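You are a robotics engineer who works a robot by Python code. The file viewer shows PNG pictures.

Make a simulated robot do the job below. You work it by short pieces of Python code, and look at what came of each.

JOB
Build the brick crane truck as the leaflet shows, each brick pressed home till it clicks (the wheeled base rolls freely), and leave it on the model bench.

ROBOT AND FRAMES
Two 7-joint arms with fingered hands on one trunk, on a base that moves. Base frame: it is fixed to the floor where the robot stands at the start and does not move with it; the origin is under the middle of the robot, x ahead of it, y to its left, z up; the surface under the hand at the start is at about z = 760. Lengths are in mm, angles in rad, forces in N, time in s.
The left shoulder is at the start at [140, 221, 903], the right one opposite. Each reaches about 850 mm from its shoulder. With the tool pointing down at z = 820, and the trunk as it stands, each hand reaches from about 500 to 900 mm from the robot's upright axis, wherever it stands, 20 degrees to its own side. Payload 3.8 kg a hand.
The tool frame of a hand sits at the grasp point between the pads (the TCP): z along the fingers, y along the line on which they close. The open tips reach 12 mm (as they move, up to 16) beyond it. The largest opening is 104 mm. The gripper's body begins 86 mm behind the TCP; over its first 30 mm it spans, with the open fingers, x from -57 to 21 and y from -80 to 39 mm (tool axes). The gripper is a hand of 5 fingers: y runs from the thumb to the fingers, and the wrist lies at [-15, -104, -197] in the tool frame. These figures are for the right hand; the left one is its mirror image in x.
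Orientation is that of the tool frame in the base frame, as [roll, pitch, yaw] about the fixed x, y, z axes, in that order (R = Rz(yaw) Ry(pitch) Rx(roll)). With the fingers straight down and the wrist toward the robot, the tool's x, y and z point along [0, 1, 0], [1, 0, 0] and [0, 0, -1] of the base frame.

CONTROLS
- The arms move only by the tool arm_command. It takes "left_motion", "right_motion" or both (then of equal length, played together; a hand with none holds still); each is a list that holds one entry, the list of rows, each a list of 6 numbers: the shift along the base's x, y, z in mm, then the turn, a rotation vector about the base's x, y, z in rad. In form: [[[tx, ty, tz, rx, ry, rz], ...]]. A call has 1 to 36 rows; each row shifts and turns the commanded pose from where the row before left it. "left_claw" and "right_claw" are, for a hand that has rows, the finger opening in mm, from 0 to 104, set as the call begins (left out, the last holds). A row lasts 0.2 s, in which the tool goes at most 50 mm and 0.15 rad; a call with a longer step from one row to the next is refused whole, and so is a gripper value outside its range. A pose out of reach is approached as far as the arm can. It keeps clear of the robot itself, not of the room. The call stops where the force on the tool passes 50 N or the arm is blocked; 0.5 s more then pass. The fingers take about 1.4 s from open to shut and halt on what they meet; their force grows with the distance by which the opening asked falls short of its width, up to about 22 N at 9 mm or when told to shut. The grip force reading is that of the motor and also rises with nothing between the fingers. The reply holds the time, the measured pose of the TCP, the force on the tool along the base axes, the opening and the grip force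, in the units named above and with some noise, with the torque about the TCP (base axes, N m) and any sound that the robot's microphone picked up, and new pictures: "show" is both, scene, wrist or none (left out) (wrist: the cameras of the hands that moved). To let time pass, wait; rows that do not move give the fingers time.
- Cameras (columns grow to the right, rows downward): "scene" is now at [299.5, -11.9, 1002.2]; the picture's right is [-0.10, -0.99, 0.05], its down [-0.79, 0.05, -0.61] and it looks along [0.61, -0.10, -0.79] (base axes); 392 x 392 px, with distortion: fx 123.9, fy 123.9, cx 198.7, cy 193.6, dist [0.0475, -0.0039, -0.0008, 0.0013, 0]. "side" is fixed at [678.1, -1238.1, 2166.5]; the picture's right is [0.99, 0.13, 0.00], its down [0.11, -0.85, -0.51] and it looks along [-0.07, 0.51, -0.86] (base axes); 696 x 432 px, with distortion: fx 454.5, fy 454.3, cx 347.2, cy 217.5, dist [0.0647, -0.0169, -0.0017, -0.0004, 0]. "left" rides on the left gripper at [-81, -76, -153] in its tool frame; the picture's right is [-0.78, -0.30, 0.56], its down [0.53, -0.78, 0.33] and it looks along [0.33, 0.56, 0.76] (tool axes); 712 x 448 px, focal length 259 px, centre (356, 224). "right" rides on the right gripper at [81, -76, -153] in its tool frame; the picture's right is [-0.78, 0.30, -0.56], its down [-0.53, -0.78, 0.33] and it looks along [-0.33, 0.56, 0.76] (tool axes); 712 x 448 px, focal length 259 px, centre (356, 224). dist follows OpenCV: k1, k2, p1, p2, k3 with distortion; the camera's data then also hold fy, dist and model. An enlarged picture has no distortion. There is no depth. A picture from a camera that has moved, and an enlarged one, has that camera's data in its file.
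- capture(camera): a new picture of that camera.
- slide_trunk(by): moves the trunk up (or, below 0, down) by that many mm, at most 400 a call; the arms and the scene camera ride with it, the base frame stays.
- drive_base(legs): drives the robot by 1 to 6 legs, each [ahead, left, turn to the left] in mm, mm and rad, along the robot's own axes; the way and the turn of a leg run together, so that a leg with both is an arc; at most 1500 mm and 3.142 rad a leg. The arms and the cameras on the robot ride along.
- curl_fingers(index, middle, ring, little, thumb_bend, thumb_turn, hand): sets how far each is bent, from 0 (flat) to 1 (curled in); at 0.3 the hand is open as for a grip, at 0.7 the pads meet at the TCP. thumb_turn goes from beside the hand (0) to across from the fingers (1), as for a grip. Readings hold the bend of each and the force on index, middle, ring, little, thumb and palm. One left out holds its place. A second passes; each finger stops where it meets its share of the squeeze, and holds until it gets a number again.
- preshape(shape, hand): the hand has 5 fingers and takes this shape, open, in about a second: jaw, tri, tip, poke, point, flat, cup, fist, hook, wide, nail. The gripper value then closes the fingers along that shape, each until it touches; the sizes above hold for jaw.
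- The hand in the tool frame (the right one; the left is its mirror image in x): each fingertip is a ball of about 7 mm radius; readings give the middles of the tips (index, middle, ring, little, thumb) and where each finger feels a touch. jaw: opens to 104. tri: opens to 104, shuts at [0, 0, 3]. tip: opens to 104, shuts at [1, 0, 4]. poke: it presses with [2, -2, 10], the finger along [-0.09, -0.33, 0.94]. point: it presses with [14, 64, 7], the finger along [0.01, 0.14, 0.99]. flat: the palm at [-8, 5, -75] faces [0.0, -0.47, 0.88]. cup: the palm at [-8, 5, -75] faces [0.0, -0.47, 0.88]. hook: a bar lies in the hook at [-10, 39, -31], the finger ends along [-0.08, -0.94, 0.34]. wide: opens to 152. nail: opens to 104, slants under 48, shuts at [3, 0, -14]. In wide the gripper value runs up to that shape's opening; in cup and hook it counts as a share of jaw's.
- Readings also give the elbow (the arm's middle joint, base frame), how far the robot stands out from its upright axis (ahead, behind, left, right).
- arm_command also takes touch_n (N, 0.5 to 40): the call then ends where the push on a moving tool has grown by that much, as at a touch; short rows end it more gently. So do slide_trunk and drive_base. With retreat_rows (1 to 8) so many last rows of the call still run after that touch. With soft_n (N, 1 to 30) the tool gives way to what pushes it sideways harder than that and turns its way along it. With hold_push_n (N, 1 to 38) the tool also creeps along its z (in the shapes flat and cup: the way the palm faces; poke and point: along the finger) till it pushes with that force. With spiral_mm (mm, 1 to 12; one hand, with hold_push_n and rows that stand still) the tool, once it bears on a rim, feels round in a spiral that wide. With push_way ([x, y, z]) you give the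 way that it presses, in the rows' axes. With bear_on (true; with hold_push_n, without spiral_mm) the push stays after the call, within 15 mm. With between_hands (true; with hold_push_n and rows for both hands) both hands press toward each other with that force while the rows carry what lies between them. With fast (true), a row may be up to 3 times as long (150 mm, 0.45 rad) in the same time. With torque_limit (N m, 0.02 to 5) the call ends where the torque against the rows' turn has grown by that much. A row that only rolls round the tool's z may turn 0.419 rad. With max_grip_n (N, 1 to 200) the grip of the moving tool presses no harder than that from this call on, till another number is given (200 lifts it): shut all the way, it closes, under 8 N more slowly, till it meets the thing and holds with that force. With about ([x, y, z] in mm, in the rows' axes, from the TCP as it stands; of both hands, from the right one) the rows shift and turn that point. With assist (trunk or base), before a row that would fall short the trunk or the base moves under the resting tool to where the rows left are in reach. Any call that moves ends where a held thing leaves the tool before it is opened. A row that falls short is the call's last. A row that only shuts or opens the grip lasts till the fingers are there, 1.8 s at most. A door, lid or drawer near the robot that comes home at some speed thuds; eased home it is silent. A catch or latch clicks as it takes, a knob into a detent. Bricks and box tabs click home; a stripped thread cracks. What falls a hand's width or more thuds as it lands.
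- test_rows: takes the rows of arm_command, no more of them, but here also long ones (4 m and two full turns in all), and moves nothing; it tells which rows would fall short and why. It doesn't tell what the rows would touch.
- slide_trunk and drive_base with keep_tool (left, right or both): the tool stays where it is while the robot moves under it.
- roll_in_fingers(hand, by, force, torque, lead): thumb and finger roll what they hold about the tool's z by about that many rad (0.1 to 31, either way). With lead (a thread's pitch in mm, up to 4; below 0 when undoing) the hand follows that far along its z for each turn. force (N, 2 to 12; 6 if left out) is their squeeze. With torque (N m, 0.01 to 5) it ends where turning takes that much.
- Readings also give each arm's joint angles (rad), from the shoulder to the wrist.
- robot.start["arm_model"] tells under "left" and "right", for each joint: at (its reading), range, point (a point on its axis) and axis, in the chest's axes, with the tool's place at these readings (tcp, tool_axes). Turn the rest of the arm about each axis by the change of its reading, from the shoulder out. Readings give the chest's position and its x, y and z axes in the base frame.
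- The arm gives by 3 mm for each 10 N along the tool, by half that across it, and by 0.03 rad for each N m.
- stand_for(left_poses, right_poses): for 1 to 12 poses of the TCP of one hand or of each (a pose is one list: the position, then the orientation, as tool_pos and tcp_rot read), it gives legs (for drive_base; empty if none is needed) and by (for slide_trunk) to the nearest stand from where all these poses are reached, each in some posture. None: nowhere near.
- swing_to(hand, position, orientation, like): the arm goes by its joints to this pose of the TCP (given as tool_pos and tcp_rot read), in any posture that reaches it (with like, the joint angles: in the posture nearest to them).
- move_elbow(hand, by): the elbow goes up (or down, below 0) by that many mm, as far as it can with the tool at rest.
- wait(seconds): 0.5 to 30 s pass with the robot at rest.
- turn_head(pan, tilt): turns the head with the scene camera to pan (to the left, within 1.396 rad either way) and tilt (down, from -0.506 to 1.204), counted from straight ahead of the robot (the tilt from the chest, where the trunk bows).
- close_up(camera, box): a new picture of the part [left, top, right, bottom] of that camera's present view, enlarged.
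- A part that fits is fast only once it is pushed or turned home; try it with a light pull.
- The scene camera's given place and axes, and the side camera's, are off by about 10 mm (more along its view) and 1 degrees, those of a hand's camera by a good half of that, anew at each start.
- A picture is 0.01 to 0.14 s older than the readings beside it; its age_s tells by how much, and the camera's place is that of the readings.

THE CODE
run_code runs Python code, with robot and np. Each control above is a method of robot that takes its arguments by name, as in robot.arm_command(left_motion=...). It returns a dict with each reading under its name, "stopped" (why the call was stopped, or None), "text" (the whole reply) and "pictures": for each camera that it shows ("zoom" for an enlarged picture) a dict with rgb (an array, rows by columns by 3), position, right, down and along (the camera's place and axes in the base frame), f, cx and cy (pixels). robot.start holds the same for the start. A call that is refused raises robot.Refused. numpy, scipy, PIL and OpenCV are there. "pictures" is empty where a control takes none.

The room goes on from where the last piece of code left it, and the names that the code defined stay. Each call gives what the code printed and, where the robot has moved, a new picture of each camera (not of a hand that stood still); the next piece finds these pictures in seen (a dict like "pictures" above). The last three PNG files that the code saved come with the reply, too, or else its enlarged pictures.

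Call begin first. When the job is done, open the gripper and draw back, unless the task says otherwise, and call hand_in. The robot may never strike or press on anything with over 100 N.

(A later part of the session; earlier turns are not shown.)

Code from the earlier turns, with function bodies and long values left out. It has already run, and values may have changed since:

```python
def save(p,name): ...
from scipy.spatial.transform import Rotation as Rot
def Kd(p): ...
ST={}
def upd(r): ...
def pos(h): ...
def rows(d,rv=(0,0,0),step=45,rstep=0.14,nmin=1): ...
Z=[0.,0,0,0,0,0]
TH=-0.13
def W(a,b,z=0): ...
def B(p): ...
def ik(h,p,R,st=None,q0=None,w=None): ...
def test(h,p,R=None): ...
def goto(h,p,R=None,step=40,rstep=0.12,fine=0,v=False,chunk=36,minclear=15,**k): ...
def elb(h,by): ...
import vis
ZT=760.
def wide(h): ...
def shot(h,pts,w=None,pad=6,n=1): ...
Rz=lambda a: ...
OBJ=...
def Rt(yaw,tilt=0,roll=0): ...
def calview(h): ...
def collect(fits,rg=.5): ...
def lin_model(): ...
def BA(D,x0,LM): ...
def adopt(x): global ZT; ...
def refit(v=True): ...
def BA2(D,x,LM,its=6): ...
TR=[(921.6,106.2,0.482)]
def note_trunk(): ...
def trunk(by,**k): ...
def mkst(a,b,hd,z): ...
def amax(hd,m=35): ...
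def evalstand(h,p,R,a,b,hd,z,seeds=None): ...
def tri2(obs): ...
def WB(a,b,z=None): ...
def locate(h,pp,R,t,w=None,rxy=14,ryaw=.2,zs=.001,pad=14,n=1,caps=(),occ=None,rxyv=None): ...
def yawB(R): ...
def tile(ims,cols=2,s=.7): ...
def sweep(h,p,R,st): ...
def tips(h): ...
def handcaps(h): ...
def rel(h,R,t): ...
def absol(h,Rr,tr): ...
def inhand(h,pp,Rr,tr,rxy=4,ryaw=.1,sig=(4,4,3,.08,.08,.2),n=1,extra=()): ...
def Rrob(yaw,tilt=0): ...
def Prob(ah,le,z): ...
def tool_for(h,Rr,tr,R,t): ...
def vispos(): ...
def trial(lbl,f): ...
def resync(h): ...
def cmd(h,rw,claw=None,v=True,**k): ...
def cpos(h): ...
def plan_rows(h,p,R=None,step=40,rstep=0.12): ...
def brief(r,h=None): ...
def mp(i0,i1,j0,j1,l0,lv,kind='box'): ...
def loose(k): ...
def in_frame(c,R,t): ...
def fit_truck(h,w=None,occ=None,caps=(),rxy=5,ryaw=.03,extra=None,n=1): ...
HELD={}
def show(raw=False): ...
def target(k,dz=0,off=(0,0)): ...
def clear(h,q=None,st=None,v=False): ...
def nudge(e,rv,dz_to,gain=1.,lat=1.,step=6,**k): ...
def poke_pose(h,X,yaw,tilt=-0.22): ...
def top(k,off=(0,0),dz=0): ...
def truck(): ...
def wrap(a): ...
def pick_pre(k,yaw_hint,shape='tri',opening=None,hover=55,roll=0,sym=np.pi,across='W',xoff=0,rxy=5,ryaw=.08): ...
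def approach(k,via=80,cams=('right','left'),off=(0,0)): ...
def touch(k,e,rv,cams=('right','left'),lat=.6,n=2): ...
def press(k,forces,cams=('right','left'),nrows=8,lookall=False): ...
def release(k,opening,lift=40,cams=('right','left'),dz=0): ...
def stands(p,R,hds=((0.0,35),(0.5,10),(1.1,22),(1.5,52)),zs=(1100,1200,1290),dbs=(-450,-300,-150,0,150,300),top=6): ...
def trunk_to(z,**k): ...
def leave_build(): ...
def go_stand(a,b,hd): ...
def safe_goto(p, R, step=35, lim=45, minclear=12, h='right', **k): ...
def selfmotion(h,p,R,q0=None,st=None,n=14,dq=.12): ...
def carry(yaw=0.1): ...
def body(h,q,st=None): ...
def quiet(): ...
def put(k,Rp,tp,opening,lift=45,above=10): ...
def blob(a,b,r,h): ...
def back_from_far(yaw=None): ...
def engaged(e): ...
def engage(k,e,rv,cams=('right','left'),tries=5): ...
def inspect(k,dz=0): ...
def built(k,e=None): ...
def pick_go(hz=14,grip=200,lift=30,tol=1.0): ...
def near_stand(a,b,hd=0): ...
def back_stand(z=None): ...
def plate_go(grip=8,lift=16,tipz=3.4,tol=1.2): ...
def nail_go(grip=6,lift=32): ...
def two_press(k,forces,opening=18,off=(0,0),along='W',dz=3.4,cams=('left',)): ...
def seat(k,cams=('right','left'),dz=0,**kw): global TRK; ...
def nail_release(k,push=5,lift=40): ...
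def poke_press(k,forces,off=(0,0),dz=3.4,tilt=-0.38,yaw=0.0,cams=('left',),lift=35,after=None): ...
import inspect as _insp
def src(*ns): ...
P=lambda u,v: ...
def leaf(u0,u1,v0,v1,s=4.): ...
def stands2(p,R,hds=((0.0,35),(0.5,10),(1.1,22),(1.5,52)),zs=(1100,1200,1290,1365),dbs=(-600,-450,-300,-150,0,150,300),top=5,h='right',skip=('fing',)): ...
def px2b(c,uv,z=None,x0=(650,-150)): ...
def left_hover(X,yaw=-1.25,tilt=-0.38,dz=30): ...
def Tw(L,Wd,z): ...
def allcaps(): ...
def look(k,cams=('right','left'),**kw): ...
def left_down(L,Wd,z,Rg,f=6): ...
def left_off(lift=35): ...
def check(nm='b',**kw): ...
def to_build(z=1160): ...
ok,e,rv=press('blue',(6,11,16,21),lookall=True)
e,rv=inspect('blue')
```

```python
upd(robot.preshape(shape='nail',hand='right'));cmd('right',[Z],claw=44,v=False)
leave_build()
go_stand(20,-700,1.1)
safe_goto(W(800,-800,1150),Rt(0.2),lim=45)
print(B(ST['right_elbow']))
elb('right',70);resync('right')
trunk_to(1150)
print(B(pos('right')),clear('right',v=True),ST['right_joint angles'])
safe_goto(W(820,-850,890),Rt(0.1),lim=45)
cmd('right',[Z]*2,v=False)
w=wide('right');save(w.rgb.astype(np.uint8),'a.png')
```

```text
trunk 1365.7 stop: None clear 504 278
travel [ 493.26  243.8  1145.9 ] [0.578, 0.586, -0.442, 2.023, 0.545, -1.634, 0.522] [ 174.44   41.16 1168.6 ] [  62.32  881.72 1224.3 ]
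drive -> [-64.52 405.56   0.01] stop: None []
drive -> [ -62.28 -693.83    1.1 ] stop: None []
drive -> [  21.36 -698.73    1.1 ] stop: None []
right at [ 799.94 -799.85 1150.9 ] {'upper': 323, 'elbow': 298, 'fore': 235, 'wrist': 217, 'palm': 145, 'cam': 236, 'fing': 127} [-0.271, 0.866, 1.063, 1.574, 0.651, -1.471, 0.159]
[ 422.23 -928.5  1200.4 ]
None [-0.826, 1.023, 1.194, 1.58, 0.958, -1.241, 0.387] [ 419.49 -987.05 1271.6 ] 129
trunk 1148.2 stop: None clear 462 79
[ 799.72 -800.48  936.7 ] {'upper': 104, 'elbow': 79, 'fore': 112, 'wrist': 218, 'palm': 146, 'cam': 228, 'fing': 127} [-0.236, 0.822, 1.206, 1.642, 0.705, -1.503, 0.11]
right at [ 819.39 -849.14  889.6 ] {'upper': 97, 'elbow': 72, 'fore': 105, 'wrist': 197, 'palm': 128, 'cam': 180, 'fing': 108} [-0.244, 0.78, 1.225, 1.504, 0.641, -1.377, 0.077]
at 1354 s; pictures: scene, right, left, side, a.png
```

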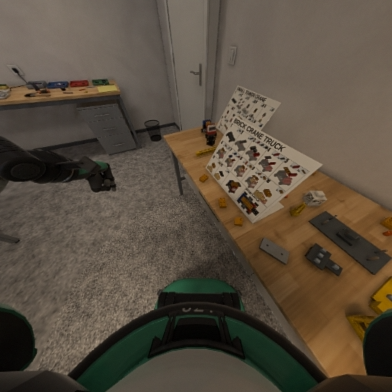

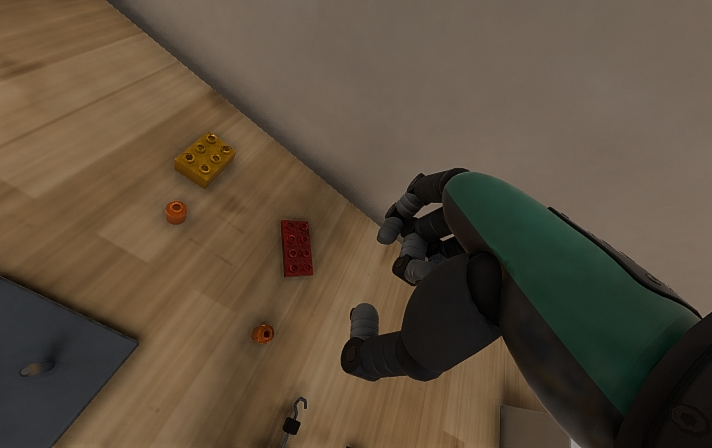

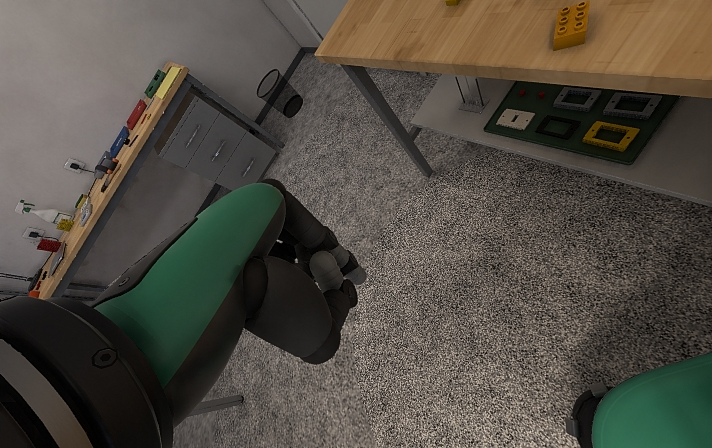

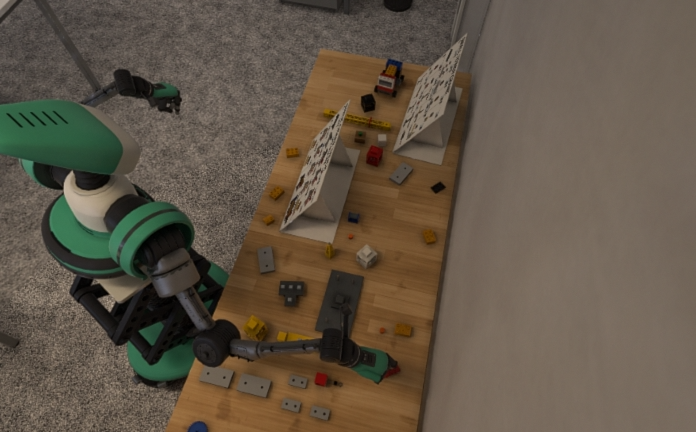

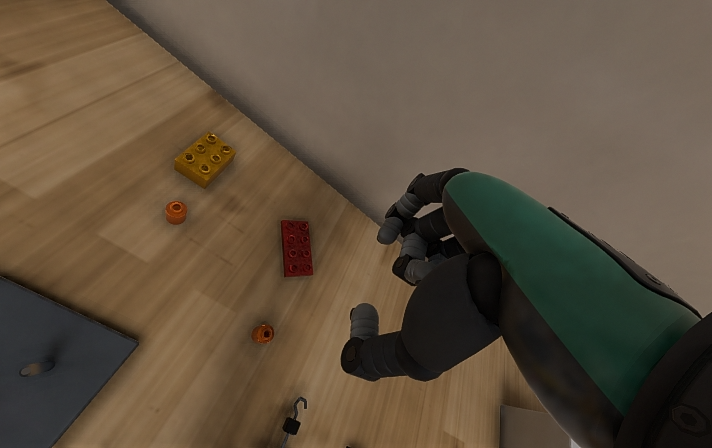

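```python
ims=[]
for k,uv,z,y in (('redp',(297,247),6,.65),('y23d',(205,155),19,1.7),('or1',(176,208),19,0),('or2',(264,333),19,0)):
    ab=px2b(w,uv,ZT+z,(850,-780));pp=loose(k)
    R,t,c,sc,info=locate('right',pp,Rz(TH+y-np.pi/2),W(ab[0],ab[1],ZT),w,rxy=7,ryaw=.3 if k[0]!='o' else 0,zs=.001,pad=10,caps=handcaps('right'))
    OBJ[k]=(pp,R,t);print(k,ab,B(t),round(wrap(yawB(R)+np.pi/2),3),sc,info)
    ims.append(vis.draw(c,[OBJ[k]],g=.7))
import cv2
ims=[cv2.resize(np.array(i),(500,360)) for i in ims]
save(np.vstack([np.hstack(ims[:2]),np.hstack(ims[2:])]),'a.png')
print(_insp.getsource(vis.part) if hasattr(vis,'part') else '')
```

```text
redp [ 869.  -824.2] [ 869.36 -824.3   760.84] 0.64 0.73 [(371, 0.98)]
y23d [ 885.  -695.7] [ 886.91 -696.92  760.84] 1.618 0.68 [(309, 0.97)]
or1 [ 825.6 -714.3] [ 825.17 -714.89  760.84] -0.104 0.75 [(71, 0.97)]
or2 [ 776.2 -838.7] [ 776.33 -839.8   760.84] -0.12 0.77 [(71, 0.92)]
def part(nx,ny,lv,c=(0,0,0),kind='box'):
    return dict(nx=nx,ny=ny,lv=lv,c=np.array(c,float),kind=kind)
at 1354 s; pictures: a.png
```

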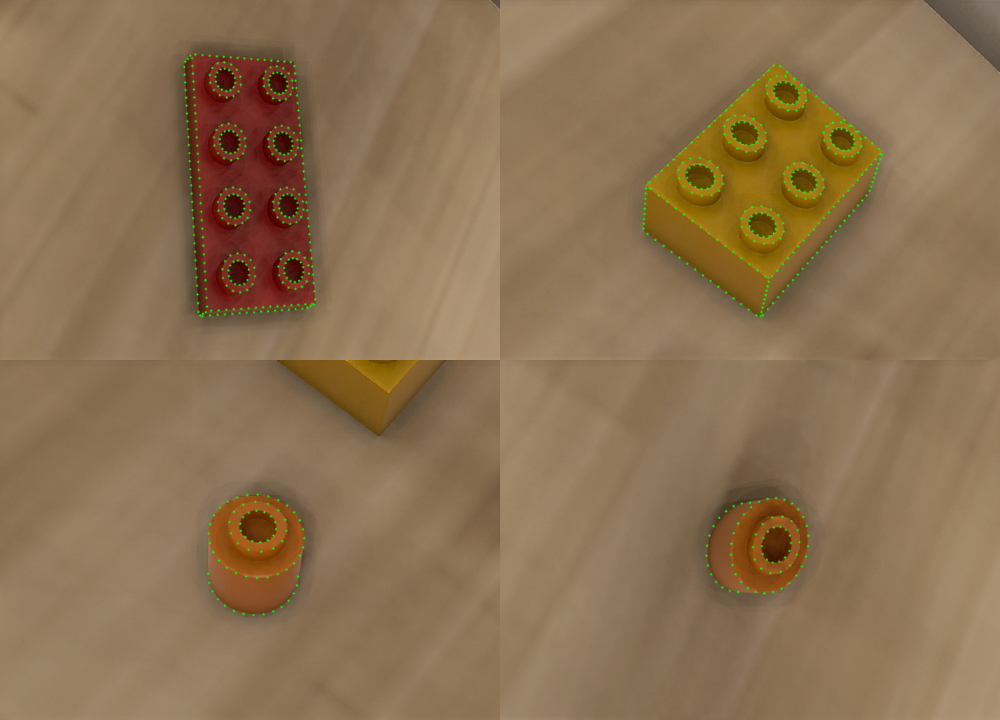

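```python
safe_goto(W(850,-825,880),Rt(-0.93),lim=45)
pick_pre('redp',-0.93,'nail',across='L',hover=50)
print(ST['right_joint angles'],ST['right_fingertips'])
```

```text
right at [ 848.81 -825.03  879.5 ] {'upper': 108, 'elbow': 83, 'fore': 116, 'wrist': 143, 'palm': 105, 'cam': 77, 'fing': 85} [0.136, 0.956, 0.738, 1.251, 0.08, -1.688, 1.159]
right at [ 869.63 -823.82  816.3 ] err 1.09 0.0061 clear 55 q [0.227, 0.953, 0.593, 1.025, 0.08, -1.499, 1.218]
redp [ 866.23 -824.74  761.05] yaw -0.928 0.77 [(322, 1.0)] {'upper': 107, 'elbow': 82, 'fore': 115, 'wrist': 121, 'palm': 84, 'cam': 56, 'fing': 64}
[0.225, 0.951, 0.595, 1.026, 0.08, -1.499, 1.22] [[1.0, 29.4, -13.0], [-8.7, -3.9, -46.4], [-25.0, -7.4, -55.4], [-35.2, -7.9, -60.4], [0.6, -30.2, -15.0]]
at 1360 s; pictures: scene, right, side, a.png
```

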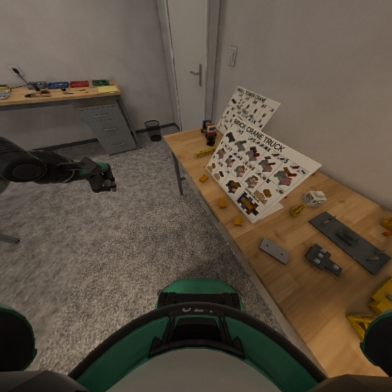

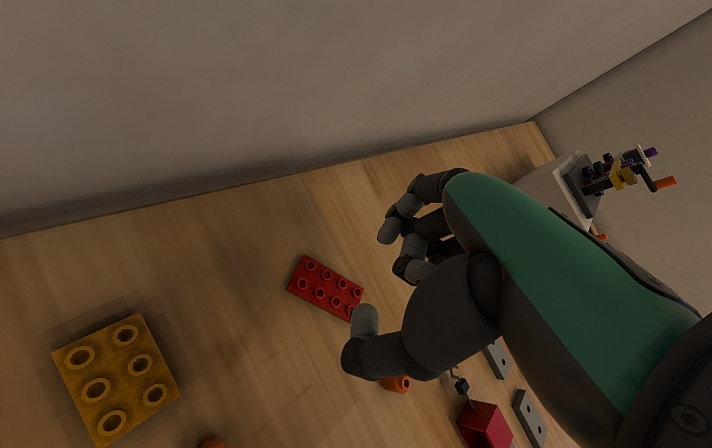

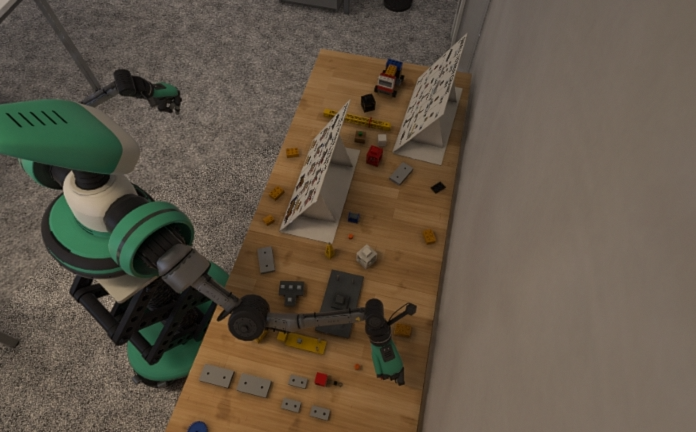

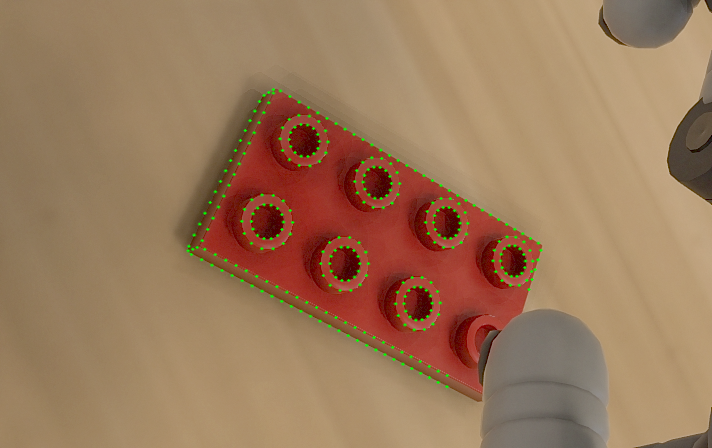

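```python
HELD['hz']=3
nail_go()
print(ST['right_fingertips'],ST['right_finger forces'],ST['right_opening'])
```

```text
at grasp: off [ 0.93 -0.08 -1.48] [(311, 0.95)] 50
right t 1363.8 B [ 866.9  -825.28  753.8 ] F [-0.6, 1.5, 3.9] M [0.0, 0.02, 0.0] open 43.9 ff [1.7, 0.1, 0.0, 0.0, 2.2, 0.0] stop: 
right t 1366.1 B [ 866.6  -825.32  753.8 ] F [-1.3, -0.3, 3.0] M [0.0, 0.01, -0.02] open 26.6 ff [6.7, 0.0, 0.0, 0.0, 6.2, 0.0] stop: 
right t 1367.4 B [ 865.52 -826.27  783.3 ] F [0.4, 0.0, 0.6] M [-0.01, 0.01, -0.01] open 26.2 ff [5.0, 0.1, 0.1, 0.1, 4.9, 0.1] stop: 
inhand sc 0.45 [(287, 0.88)] t_rel [ 1.99 -1.39 -6.96] tilt(world) [0.08 0.04] yaw -0.925 sd [0.13 0.37 0.43 0.01 0.01 0.01]
[[1.8, 20.0, -13.2], [-8.7, -3.1, -57.8], [-24.6, -5.2, -65.3], [-36.5, -5.7, -70.6], [2.5, -21.7, -15.7]] [6.0, 0.1, 0.0, 0.0, 5.9, 0.0] 25.6
at 1369 s; pictures: scene, right, side, b.png
```

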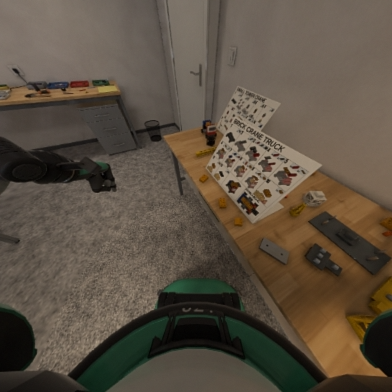

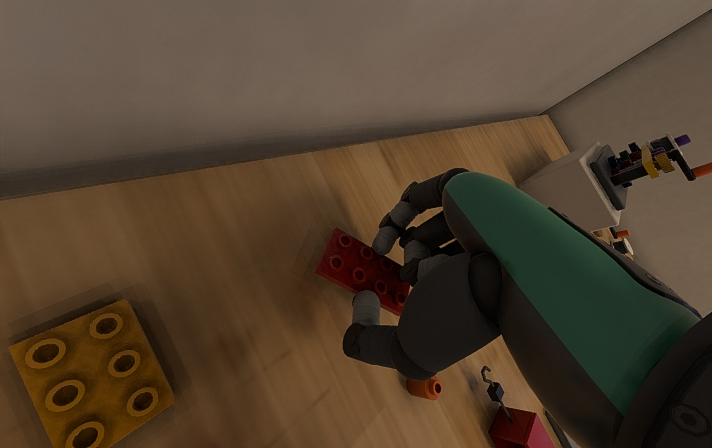

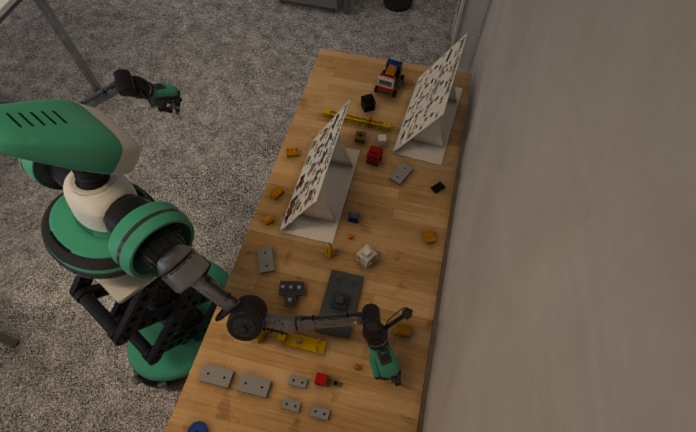

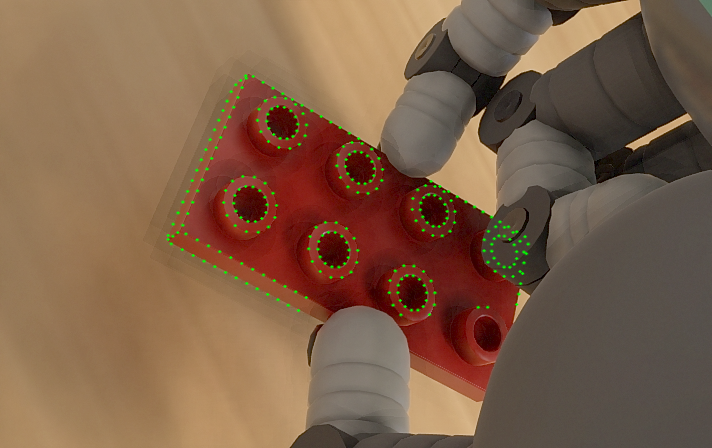

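```python
def chk2(): 
    check();print('   rel rot',np.round((HELD['R']*Rot.from_euler('x',np.pi)).as_euler('ZYX'),3),ST['right_fingertips'][0],ST['right_fingertips'][4],ST['right_finger forces'][0],ST['right_opening'])
upd(robot.wait(seconds=12));chk2()
goto('right',W(850,-800,815),Rt(-0.3),step=15,rstep=.06);cmd('right',[Z]*2,v=False);chk2()
goto('right',W(850,-800,815),Rt(0.5),step=15,rstep=.06);cmd('right',[Z]*2,v=False);chk2()
upd(robot.wait(seconds=12));chk2()
```

```text
inhand sc 0.59 [(287, 0.88)] t_rel [ 1.99 -1.35 -6.82] tilt(world) [0.08 0.04] yaw -0.926 sd [0.13 0.36 0.42 0.01 0.01 0.01]
   rel rot [ 1.57 -0.01 -0.1 ] [1.8, 20.0, -13.2] [2.5, -21.7, -15.7] 6.0 25.6
inhand sc 0.55 [(300, 0.86)] t_rel [ 3.12 -0.29 -4.98] tilt(world) [0.06 0.12] yaw -0.309 sd [0.17 0.32 0.39 0.01 0.01 0.01]
   rel rot [ 1.57 -0.01 -0.13] [1.8, 20.0, -13.2] [2.5, -21.7, -15.7] 6.0 25.6
inhand sc 0.57 [(295, 0.88)] t_rel [ 3.96 -1.35 -4.93] tilt(world) [-0.05  0.13] yaw 0.497 sd [0.33 0.15 0.4  0.01 0.01 0.01]
   rel rot [ 1.57 -0.01 -0.14] [1.8, 20.0, -13.2] [2.5, -21.7, -15.7] 5.9 25.6
inhand sc 0.58 [(298, 0.87)] t_rel [ 4.25 -1.05 -5.16] tilt(world) [-0.06  0.14] yaw 0.493 sd [0.33 0.15 0.39 0.01 0.01 0.01]
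   rel rot [ 1.57  0.   -0.15] [2.6, 20.3, -13.4] [2.5, -21.7, -15.7] 7.0 26.0
at 1400 s; pictures: scene, right, side, b.png
```

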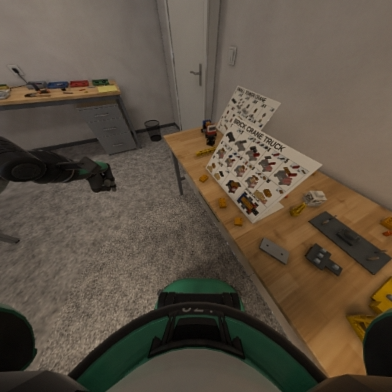

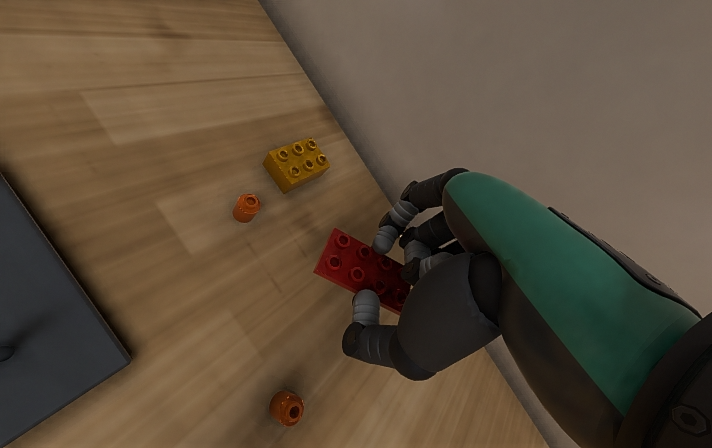

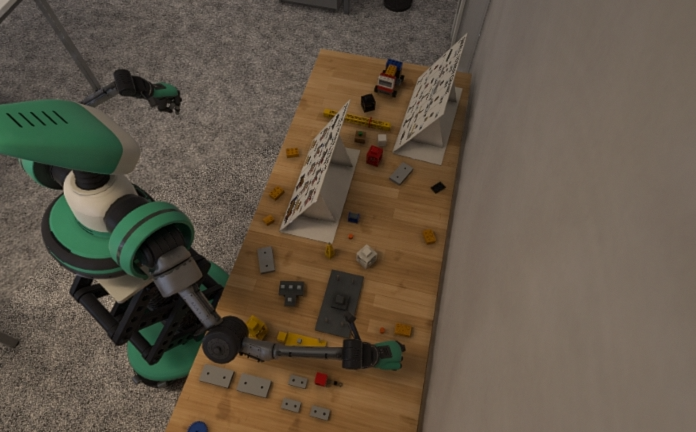

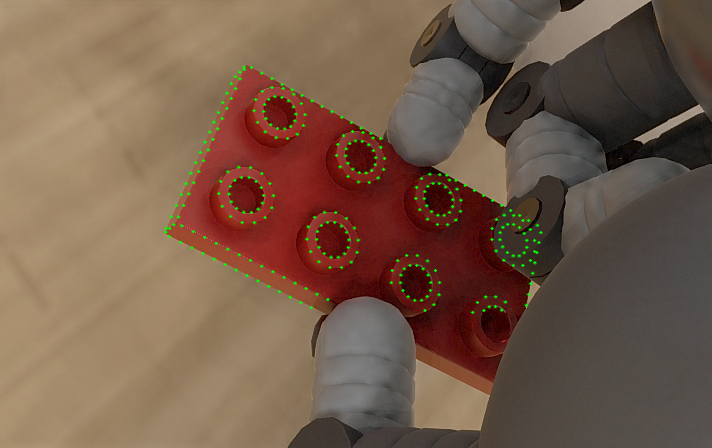

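```python
quiet()
ty=OBJ['y23d'][2]
for phi in (0.6,0.8,1.0,1.2):
    for nm,p,R in (('nail',ty+[0,0,17],Rt(phi-np.pi/2)),('tri',ty+[0,0,29],Rt(phi))):
        st=ST;sh=np.array(st['chest position'])+np.array(st['chest axes']).T@[39.6,-221,0];d=np.linalg.norm(p+R.apply([-15,-104,-197])-sh)
        q,er=ik('right',p,R);print(phi,nm,int(d),round(er,1),clear('right',q,v=True),q.round(2))
st=mkst(52,-760,1.5,1130)
for phi in (0.6,0.8,1.0):
    for nm,p,R in (('nail',ty+[0,0,17],Rt(phi-np.pi/2)),('tri',ty+[0,0,29],Rt(phi))):
        sh=np.array(st['chest position'])+np.array(st['chest axes']).T@[39.6,-221,0];d=np.linalg.norm(p+R.apply([-15,-104,-197])-sh);print(phi,nm,int(d))
```

```text
0.6 nail 613 0.0 {'upper': 135, 'elbow': 110, 'fore': 103, 'wrist': 85, 'palm': 67, 'cam': 35, 'fing': 50} [ 0.88  0.82  0.17  0.55 -0.2  -1.38  1.39]
0.6 tri 589 0.0 {'upper': 111, 'elbow': 86, 'fore': 115, 'wrist': 97, 'palm': 51, 'cam': 80, 'fing': 28} [ 0.3   0.96  0.56  0.85  0.91 -1.03 -0.45]
0.8 nail 597 0.0 {'upper': 108, 'elbow': 83, 'fore': 103, 'wrist': 85, 'palm': 68, 'cam': 57, 'fing': 47} [ 0.67  0.82  0.29  0.77 -0.12 -1.35  1.21]
0.8 tri 605 0.0 {'upper': 127, 'elbow': 102, 'fore': 111, 'wrist': 93, 'palm': 46, 'cam': 80, 'fing': 25} [ 0.46  0.98  0.55  0.68  0.98 -1.1  -0.79]
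1.0 nail 583 0.0 {'upper': 93, 'elbow': 68, 'fore': 101, 'wrist': 85, 'palm': 67, 'cam': 68, 'fing': 44} [ 0.53  0.81  0.38  0.91 -0.03 -1.29  1.02]
1.0 tri 623 0.1 {'upper': 183, 'elbow': 158, 'fore': 93, 'wrist': 75, 'palm': 42, 'cam': 80, 'fing': 24} [ 0.91  1.05  0.54  0.23  0.79 -1.14 -1.22]
1.2 nail 574 0.0 {'upper': 87, 'elbow': 62, 'fore': 95, 'wrist': 85, 'palm': 66, 'cam': 68, 'fing': 44} [ 0.42  0.83  0.43  0.99  0.11 -1.21  0.84]
1.2 tri 642 13.5 {'upper': 189, 'elbow': 164, 'fore': 92, 'wrist': 74, 'palm': 52, 'cam': 78, 'fing': 36} [ 0.92  1.1   0.13  0.19  1.23 -1.17 -1.4 ]
0.6 nail 568
0.6 tri 552
0.8 nail 553
0.8 tri 568
1.0 nail 540
1.0 tri 587
at 1400 s; pictures: none, as the robot has not moved
```

```python
goto('right',W(850,-790,825),Rt(-0.2),step=15,rstep=.06)
goto('right',W(865,-735,820),Rt(-0.85),step=15,rstep=.06);cmd('right',[Z]*2,v=False)
chk2()
Rp_now,tp_now=absol('right',HELD['R'],HELD['t'])
pp,Ry,ty=OBJ['y23d']
Ry,ty,c,sc,info=locate('right',pp,Ry,ty,rxy=6,ryaw=.05,zs=.7,caps=handcaps('right'),occ=[(loose('redp'),Rp_now,tp_now)])
OBJ['y23d']=(pp,Ry,ty);print(B(ty),sc,info);save(vis.draw(c,[OBJ['y23d']],g=.7),'a.png')
Rp=Rz(TH+0.72-np.pi/2);tp=ty+[0,0,19.2+3.8]
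p,Rg=tool_for('right',HELD['R'],HELD['t'],Rp,tp);print(B(p),test('right',p,Rg)[:200])
```

```text
inhand sc 0.57 [(290, 0.87)] t_rel [ 2.68 -1.39 -3.81] tilt(world) [0.16 0.1 ] yaw -0.853 sd [0.1  0.34 0.4  0.01 0.01 0.01]
   rel rot [ 1.58 -0.   -0.19] [2.6, 20.3, -13.4] [2.5, -21.7, -15.7] 7.0 26.0
[ 885.02 -696.09  760.2 ] 0.69 [(287, 0.88)]
[ 884.53 -698.4   778.95] every row is in reach
right fingertips at the last pose, as now bent (base frame): [[798.0, -824.0, 793.0], [769.0, -817.0, 835.0], [753.0, -825.0, 838.0], [742.0, -831.0, 841.0], [773.0, -790.0, 794.
at 1405 s; pictures: scene, right, side, b.png, a.png
```

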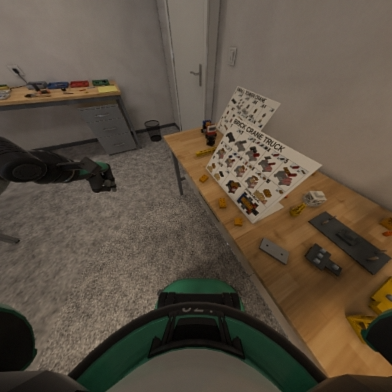

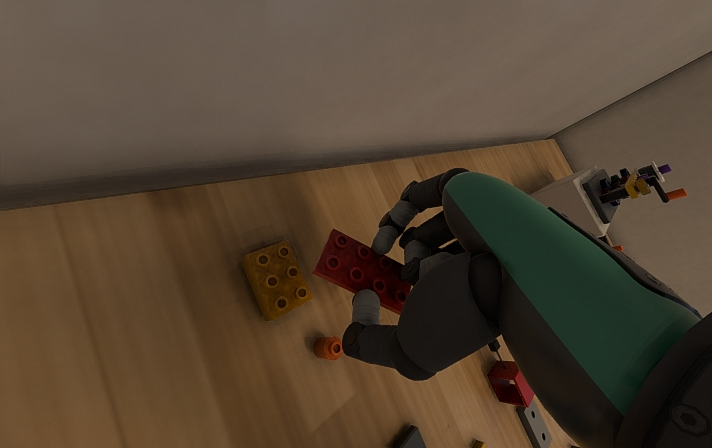

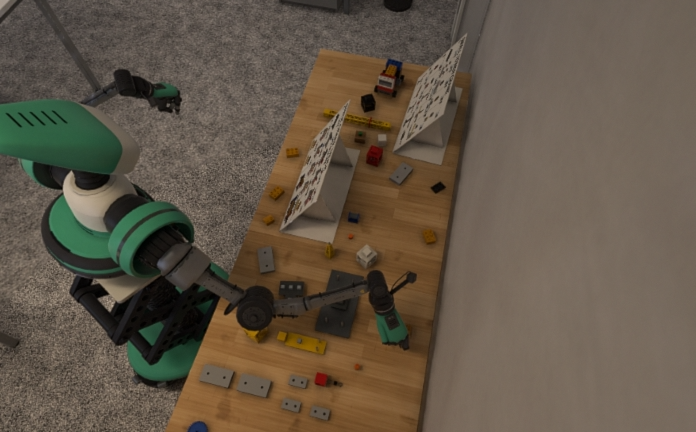

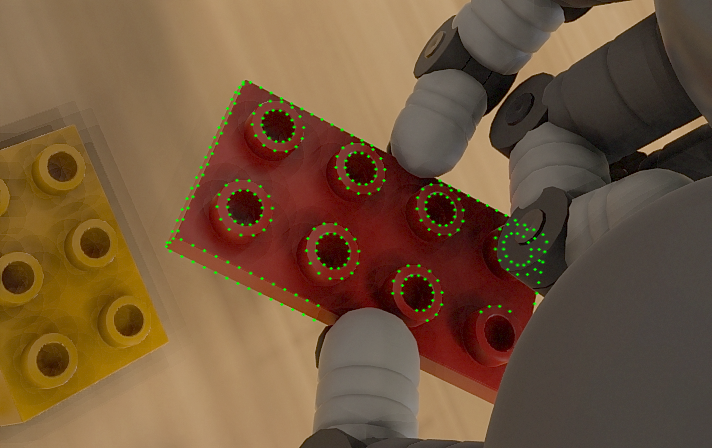

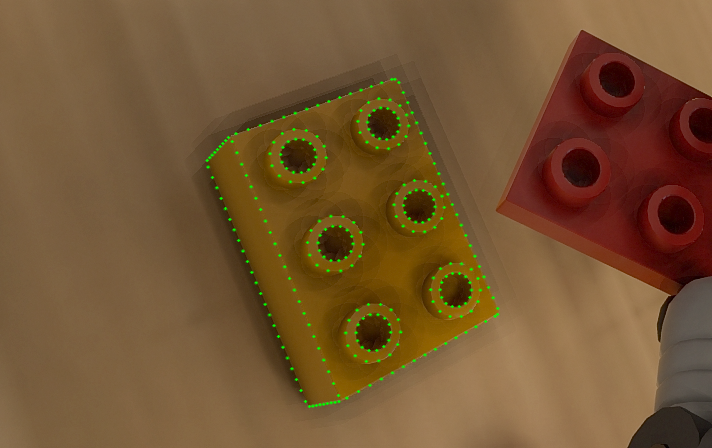

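```python
goto('right',p+[0,0,22],Rg,step=12,rstep=.06)
put('redp',Rp,tp,42,lift=40,above=8)
cmd('right',[Z]*2,v=False)
pp=loose('redp');caps=handcaps('right')
c=shot('right',Rp.apply(vis.corners(pp))+tp,pad=14)
R,t,sc=vis.coarse(c,pp,Rp,tp,rxy=7,ryaw=.15,caps=caps)
R,t,info,sd=vis.fit([c],pp,R,t,sig=(5,5,2,.08,.08,.2),caps=caps,rngs=(1.6,1.6,1.2,.8,.6,.5))
OBJ['redp']=(pp,R,t);print(B(t),t[2]-ZT,yawB(R)+np.pi/2,R.apply([0,0,1]),sc,info,sd);save(vis.draw(c,[OBJ['redp']],g=.7),'a.png')
```

```text
right t 1409.3 B [ 884.02 -698.6   778.2 ] F [0.6, -0.3, 1.3] M [0.02, -0.02, -0.03] open 26.2 ff [6.3, 0.1, 0.0, 0.0, 6.4, 0.1] stop: stopped in row 9 (right hand): the force on the tool changed by as much as was asked; the commanded pose now lies on the row's line, as far along as the tool got
[ 884.44 -696.35  783.36] 22.516379034827764 0.7338534508984016 [-0.  0.  1.] 0.71 [(303, 0.98)] [0.09 0.26 0.47 0.01 0.01 0.  ]
at 1413 s; pictures: scene, right, side, a.png
```

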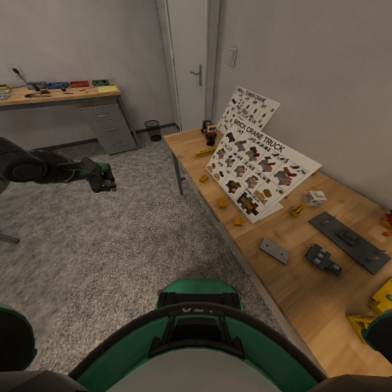

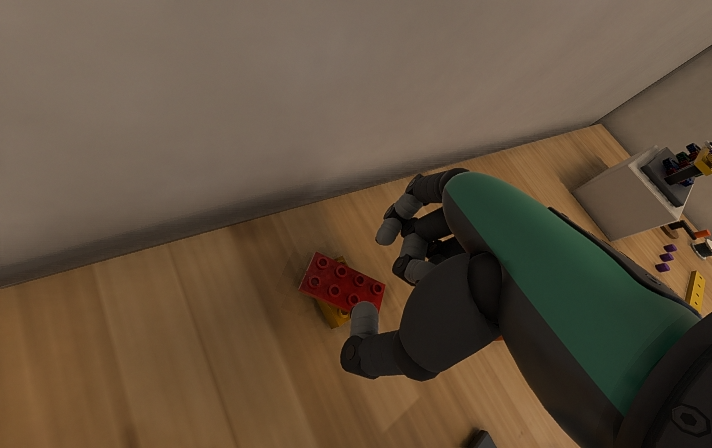

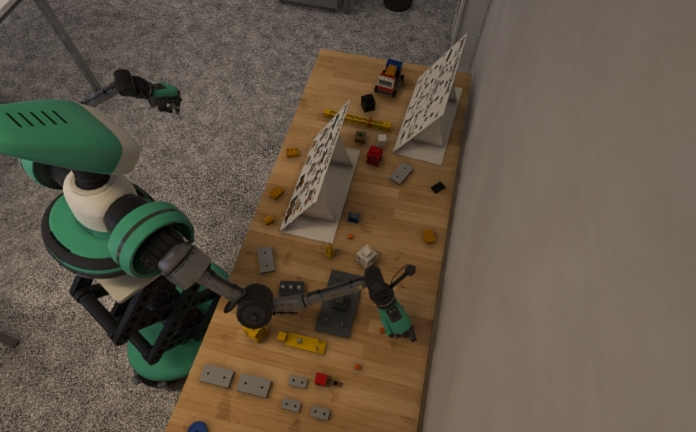

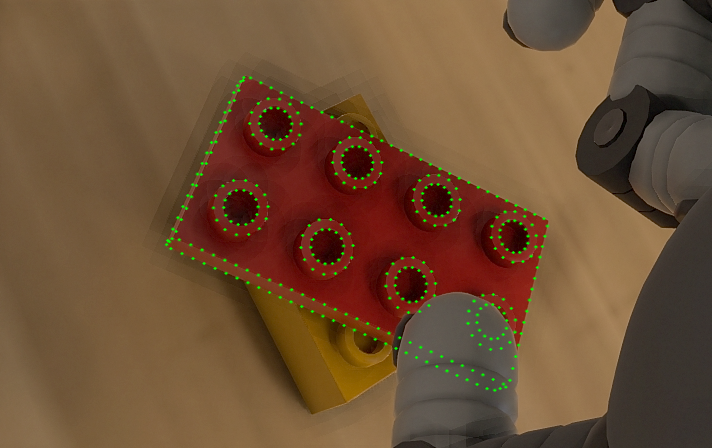

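```python
def pick_go(hz=14,grip=200,lift=30,tol=1.0,z0=None,ztol=1.3,tipz=3.4,close=True):
    k=HELD['k'];pp,R,t=OBJ[k];Rg=Rt(HELD['yaw'],HELD.get('tilt',0),HELD['roll']);HELD['hz']=hz
    tg=np.r_[t[:2],(ZT if z0 is None else z0)+hz]-Rg.apply([HELD['xoff'],0,tipz])
    goto('right',tg+[0,0,max(pp[0]['lv']*6.4-hz+22,20)],Rg,step=20)
    r=cmd('right',plan_rows('right',tg,Rg,step=5)+[Z,Z],touch_n=3,v=False)
    if r['stopped']: brief(r,'right'); raise RuntimeError('touched')
    for i in range(5):
        R1,t1,c,sc,info=locate('right',pp,R,t,rxy=3,ryaw=0,zs=1.,caps=handcaps('right'))
        if pp[0]['kind']=='round':R1=R
        d=Rg.inv().apply(t1+[0,0,hz]-pos('right'))-[HELD['xoff'],0,tipz]
        print('at grasp: off',d,info,clear('right'))
        if abs(d[0])<tol and abs(d[1])<2.2 and abs(d[2])<ztol or i==4 or info[0][1]<.6: break
        dd=Rg.apply(d)*.6
        r=cmd('right',[list(map(float,np.r_[dd+[0,0,2],0,0,0])),[0,0,-2.,0,0,0],Z,Z],v=False)
    HELD['R'],HELD['t']=rel('right',R1,t1)
    if not close: save(vis.draw(c,[(pp,R1,t1)],g=.7),'a.png');return
    r=cmd('right',[Z],claw=0,max_grip_n=grip,v=False);r=cmd('right',[Z]*3)
    r=cmd('right',rows([0,0,lift],step=8)+[Z]*2,v=False)
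    check()
goto('right',W(865,-710,860),Rt(-0.3),step=25,chunk=3)
safe_goto(W(875,-705,860),Rt(0.734),lim=45)
pick_pre('redp',0.734,'tri',hover=45)
print(ST['right_fingertips'])
pick_go(hz=3.0,z0=ZT+22.6,ztol=.7,tipz=3.1,close=False)
print(ST['right_fingertips'],HELD['t'])
```

```text
right at [ 874.75 -705.56  859.6 ] {'upper': 138, 'elbow': 113, 'fore': 129, 'wrist': 111, 'palm': 60, 'cam': 151, 'fing': 38} [0.143, 1.068, 0.656, 0.993, 1.079, -1.178, -0.496]
right at [ 883.56 -697.35  836.4 ] err 2.12 0.0041 clear 28 q [0.257, 1.066, 0.536, 0.88, 1.084, -1.115, -0.541]
redp [ 884.88 -696.99  784.09] yaw 0.734 0.68 [(371, 0.98)] {'upper': 138, 'elbow': 113, 'fore': 119, 'wrist': 101, 'palm': 51, 'cam': 126, 'fing': 29}
[[8.9, 46.3, 3.5], [-9.0, 46.7, 3.1], [-24.8, -6.6, -56.1], [-36.0, -7.8, -61.9], [0.2, -47.7, 2.7]]
at grasp: off [-0.28 -1.43 -0.16] [(347, 0.95)] 28
[[8.9, 46.3, 3.5], [-9.0, 46.7, 3.1], [-24.8, -6.6, -56.1], [-36.0, -7.8, -61.9], [0.2, -47.7, 2.7]] [-0.28 -1.47  5.93]
at 1425 s; pictures: scene, right, side, a.png
```

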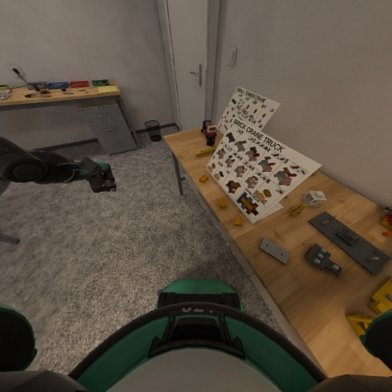

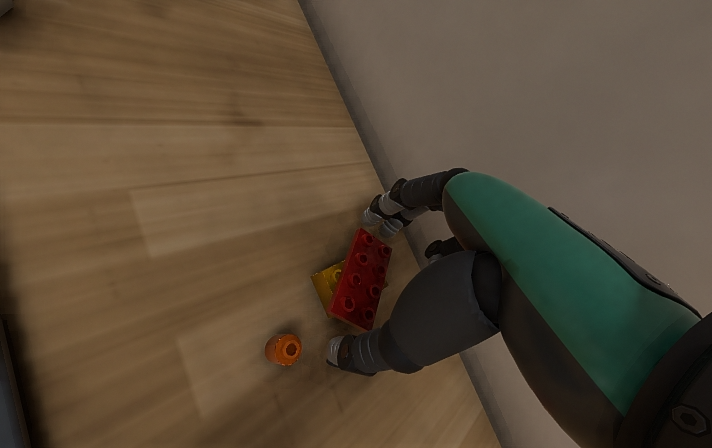

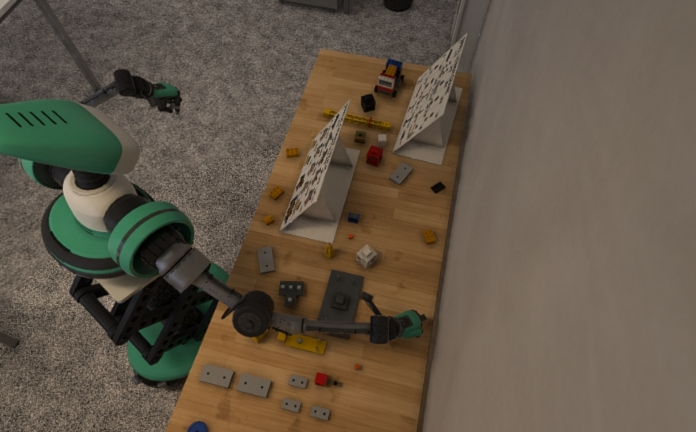

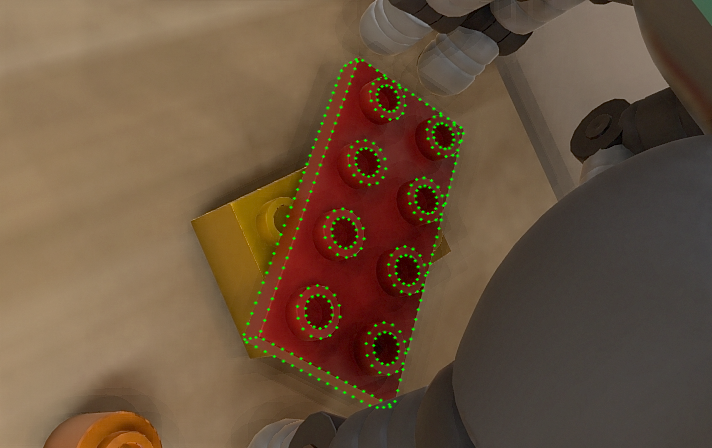

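```python
r=cmd('right',[Z],claw=0,max_grip_n=14,v=False);r=cmd('right',[Z]*3)
r=cmd('right',rows([0,0,24],step=8)+[Z]*2)
chk2()
goto('right',W(850,-770,815),Rt(0.3),step=25);cmd('right',[Z]*2,v=False);chk2()
goto('right',W(840,-780,830),Rt(0.9),step=35);goto('right',W(850,-770,815),Rt(0.5),step=35);cmd('right',[Z]*2,v=False);chk2()
```

```text
right t 1427.8 B [ 885.51 -696.08  790.  ] F [0.5, -0.2, -0.6] M [0.0, 0.02, 0.0] open 57.1 ff [6.9, 7.1, 0.0, 0.0, 13.9, 0.0] stop: 
right t 1428.9 B [ 884.5  -695.31  814.3 ] F [-0.1, -0.5, -0.1] M [-0.04, -0.03, -0.03] open 57.1 ff [6.9, 7.1, 0.0, 0.0, 13.9, 0.1] stop: 
inhand sc 0.61 [(289, 0.93)] t_rel [-2.92 -2.37  5.89] tilt(world) [-0.01 -0.01] yaw -0.837 sd [0.5  0.13 0.59 0.01 0.01 0.01]
   rel rot [ 3.14 -0.01  0.01] [8.9, 33.8, 3.7] [-0.1, -38.3, 3.3] 6.9 57.1
inhand sc 0.63 [(302, 0.96)] t_rel [-0.09 -3.15  6.16] tilt(world) [-0.  0.] yaw -1.281 sd [0.4  0.3  0.57 0.01 0.01 0.01]
   rel rot [-3.13  0.    0.  ] [8.9, 33.8, 3.7] [0.9, -38.9, 3.0] 7.0 57.1
inhand sc 0.62 [(303, 0.95)] t_rel [-0.56 -2.98  5.16] tilt(world) [-0.01  0.  ] yaw -1.068 sd [0.43 0.21 0.55 0.01 0.01 0.01]
   rel rot [ 3.14 -0.    0.01] [8.9, 33.8, 3.7] [-0.4, -39.3, 3.2] 6.9 57.4
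at 1434 s; pictures: scene, right, side, b.png
```

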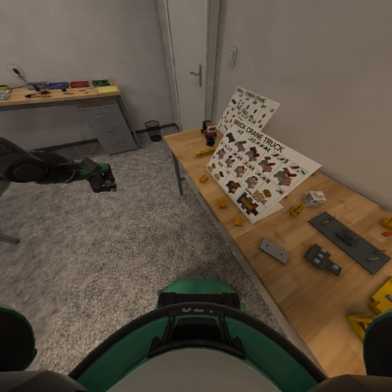

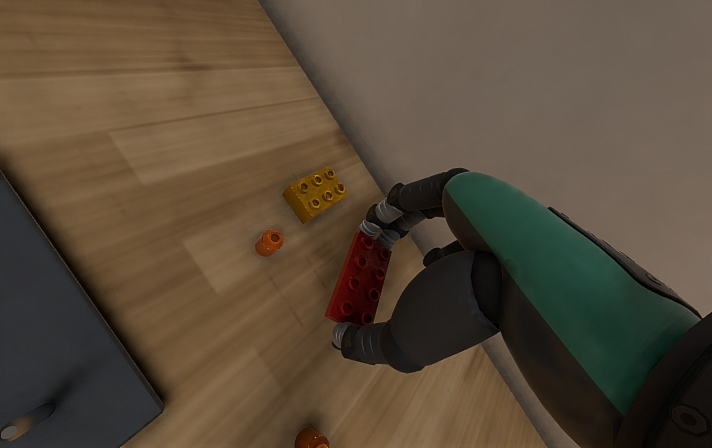

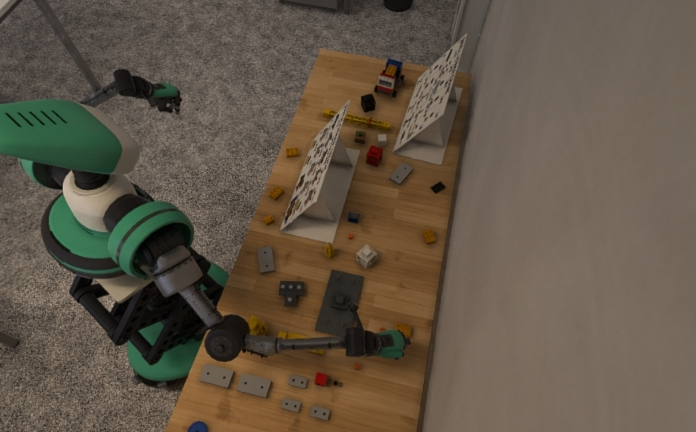

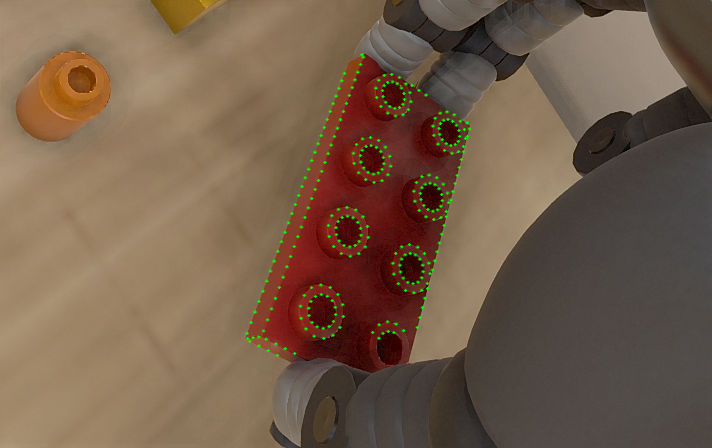

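```python
back_from_far(yaw=0.9)
chk2()
to_build()
chk2()
```

```text
right at [ 848.29 -769.32  960.1 ] {'upper': 158, 'elbow': 133, 'fore': 166, 'wrist': 154, 'palm': 91, 'cam': 203, 'fing': 69} [-0.237, 1.079, 1.117, 1.3, 1.002, -1.384, -0.183]
trunk 1365.1 stop: None clear 562 68
right at [ 778.91 -739.27 1142.8 ] {'upper': 310, 'elbow': 285, 'fore': 209, 'wrist': 191, 'palm': 152, 'cam': 266, 'fing': 132} [-0.028, 0.85, 0.991, 1.433, 0.922, -1.574, -0.555]
drive -> [-148.27 -694.88    1.1 ] stop: None []
None [0.243, 0.733, 1.035, 1.428, 0.654, -1.716, -0.696] [ 275.26 -828.81 1175.6 ] 258
right at [ 225.7  -333.96 1146.3 ] err 2.18 0.0095 clear 304 q [0.466, 0.241, -0.222, 2.021, 0.25, -1.773, 0.236]
inhand sc 0.63 [(305, 0.96)] t_rel [ 0.47 -2.59  6.1 ] tilt(world) [-0.  0.] yaw -0.371 sd [0.47 0.15 0.56 0.01 0.01 0.01]
   rel rot [-3.14 -0.    0.01] [8.9, 33.8, 3.7] [0.3, -39.0, 3.5] 6.7 57.7
drive -> [ -69.78 -695.11   -0.  ] stop: None []
drive -> [-64.66 400.5   -0.  ] stop: None []
drive -> [ -0.92 415.08  -0.01] stop: None []
trunk 1157.3 stop: None clear 425 107
build [488.44 239.74 942.3 ] [0.532, 0.278, -0.216, 2.176, 0.274, -1.845, 0.281] 103 186
inhand sc 0.65 [(314, 0.98)] t_rel [ 1.22 -1.31  6.08] tilt(world) [0.01 0.01] yaw -1.506 sd [0.33 0.36 0.55 0.01 0.01 0.  ]
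   rel rot [-3.12  0.01 -0.  ] [7.8, 33.6, 3.5] [0.7, -39.5, 2.7] 7.0 56.5
at 1471 s; pictures: scene, right, left, side, b.png
```

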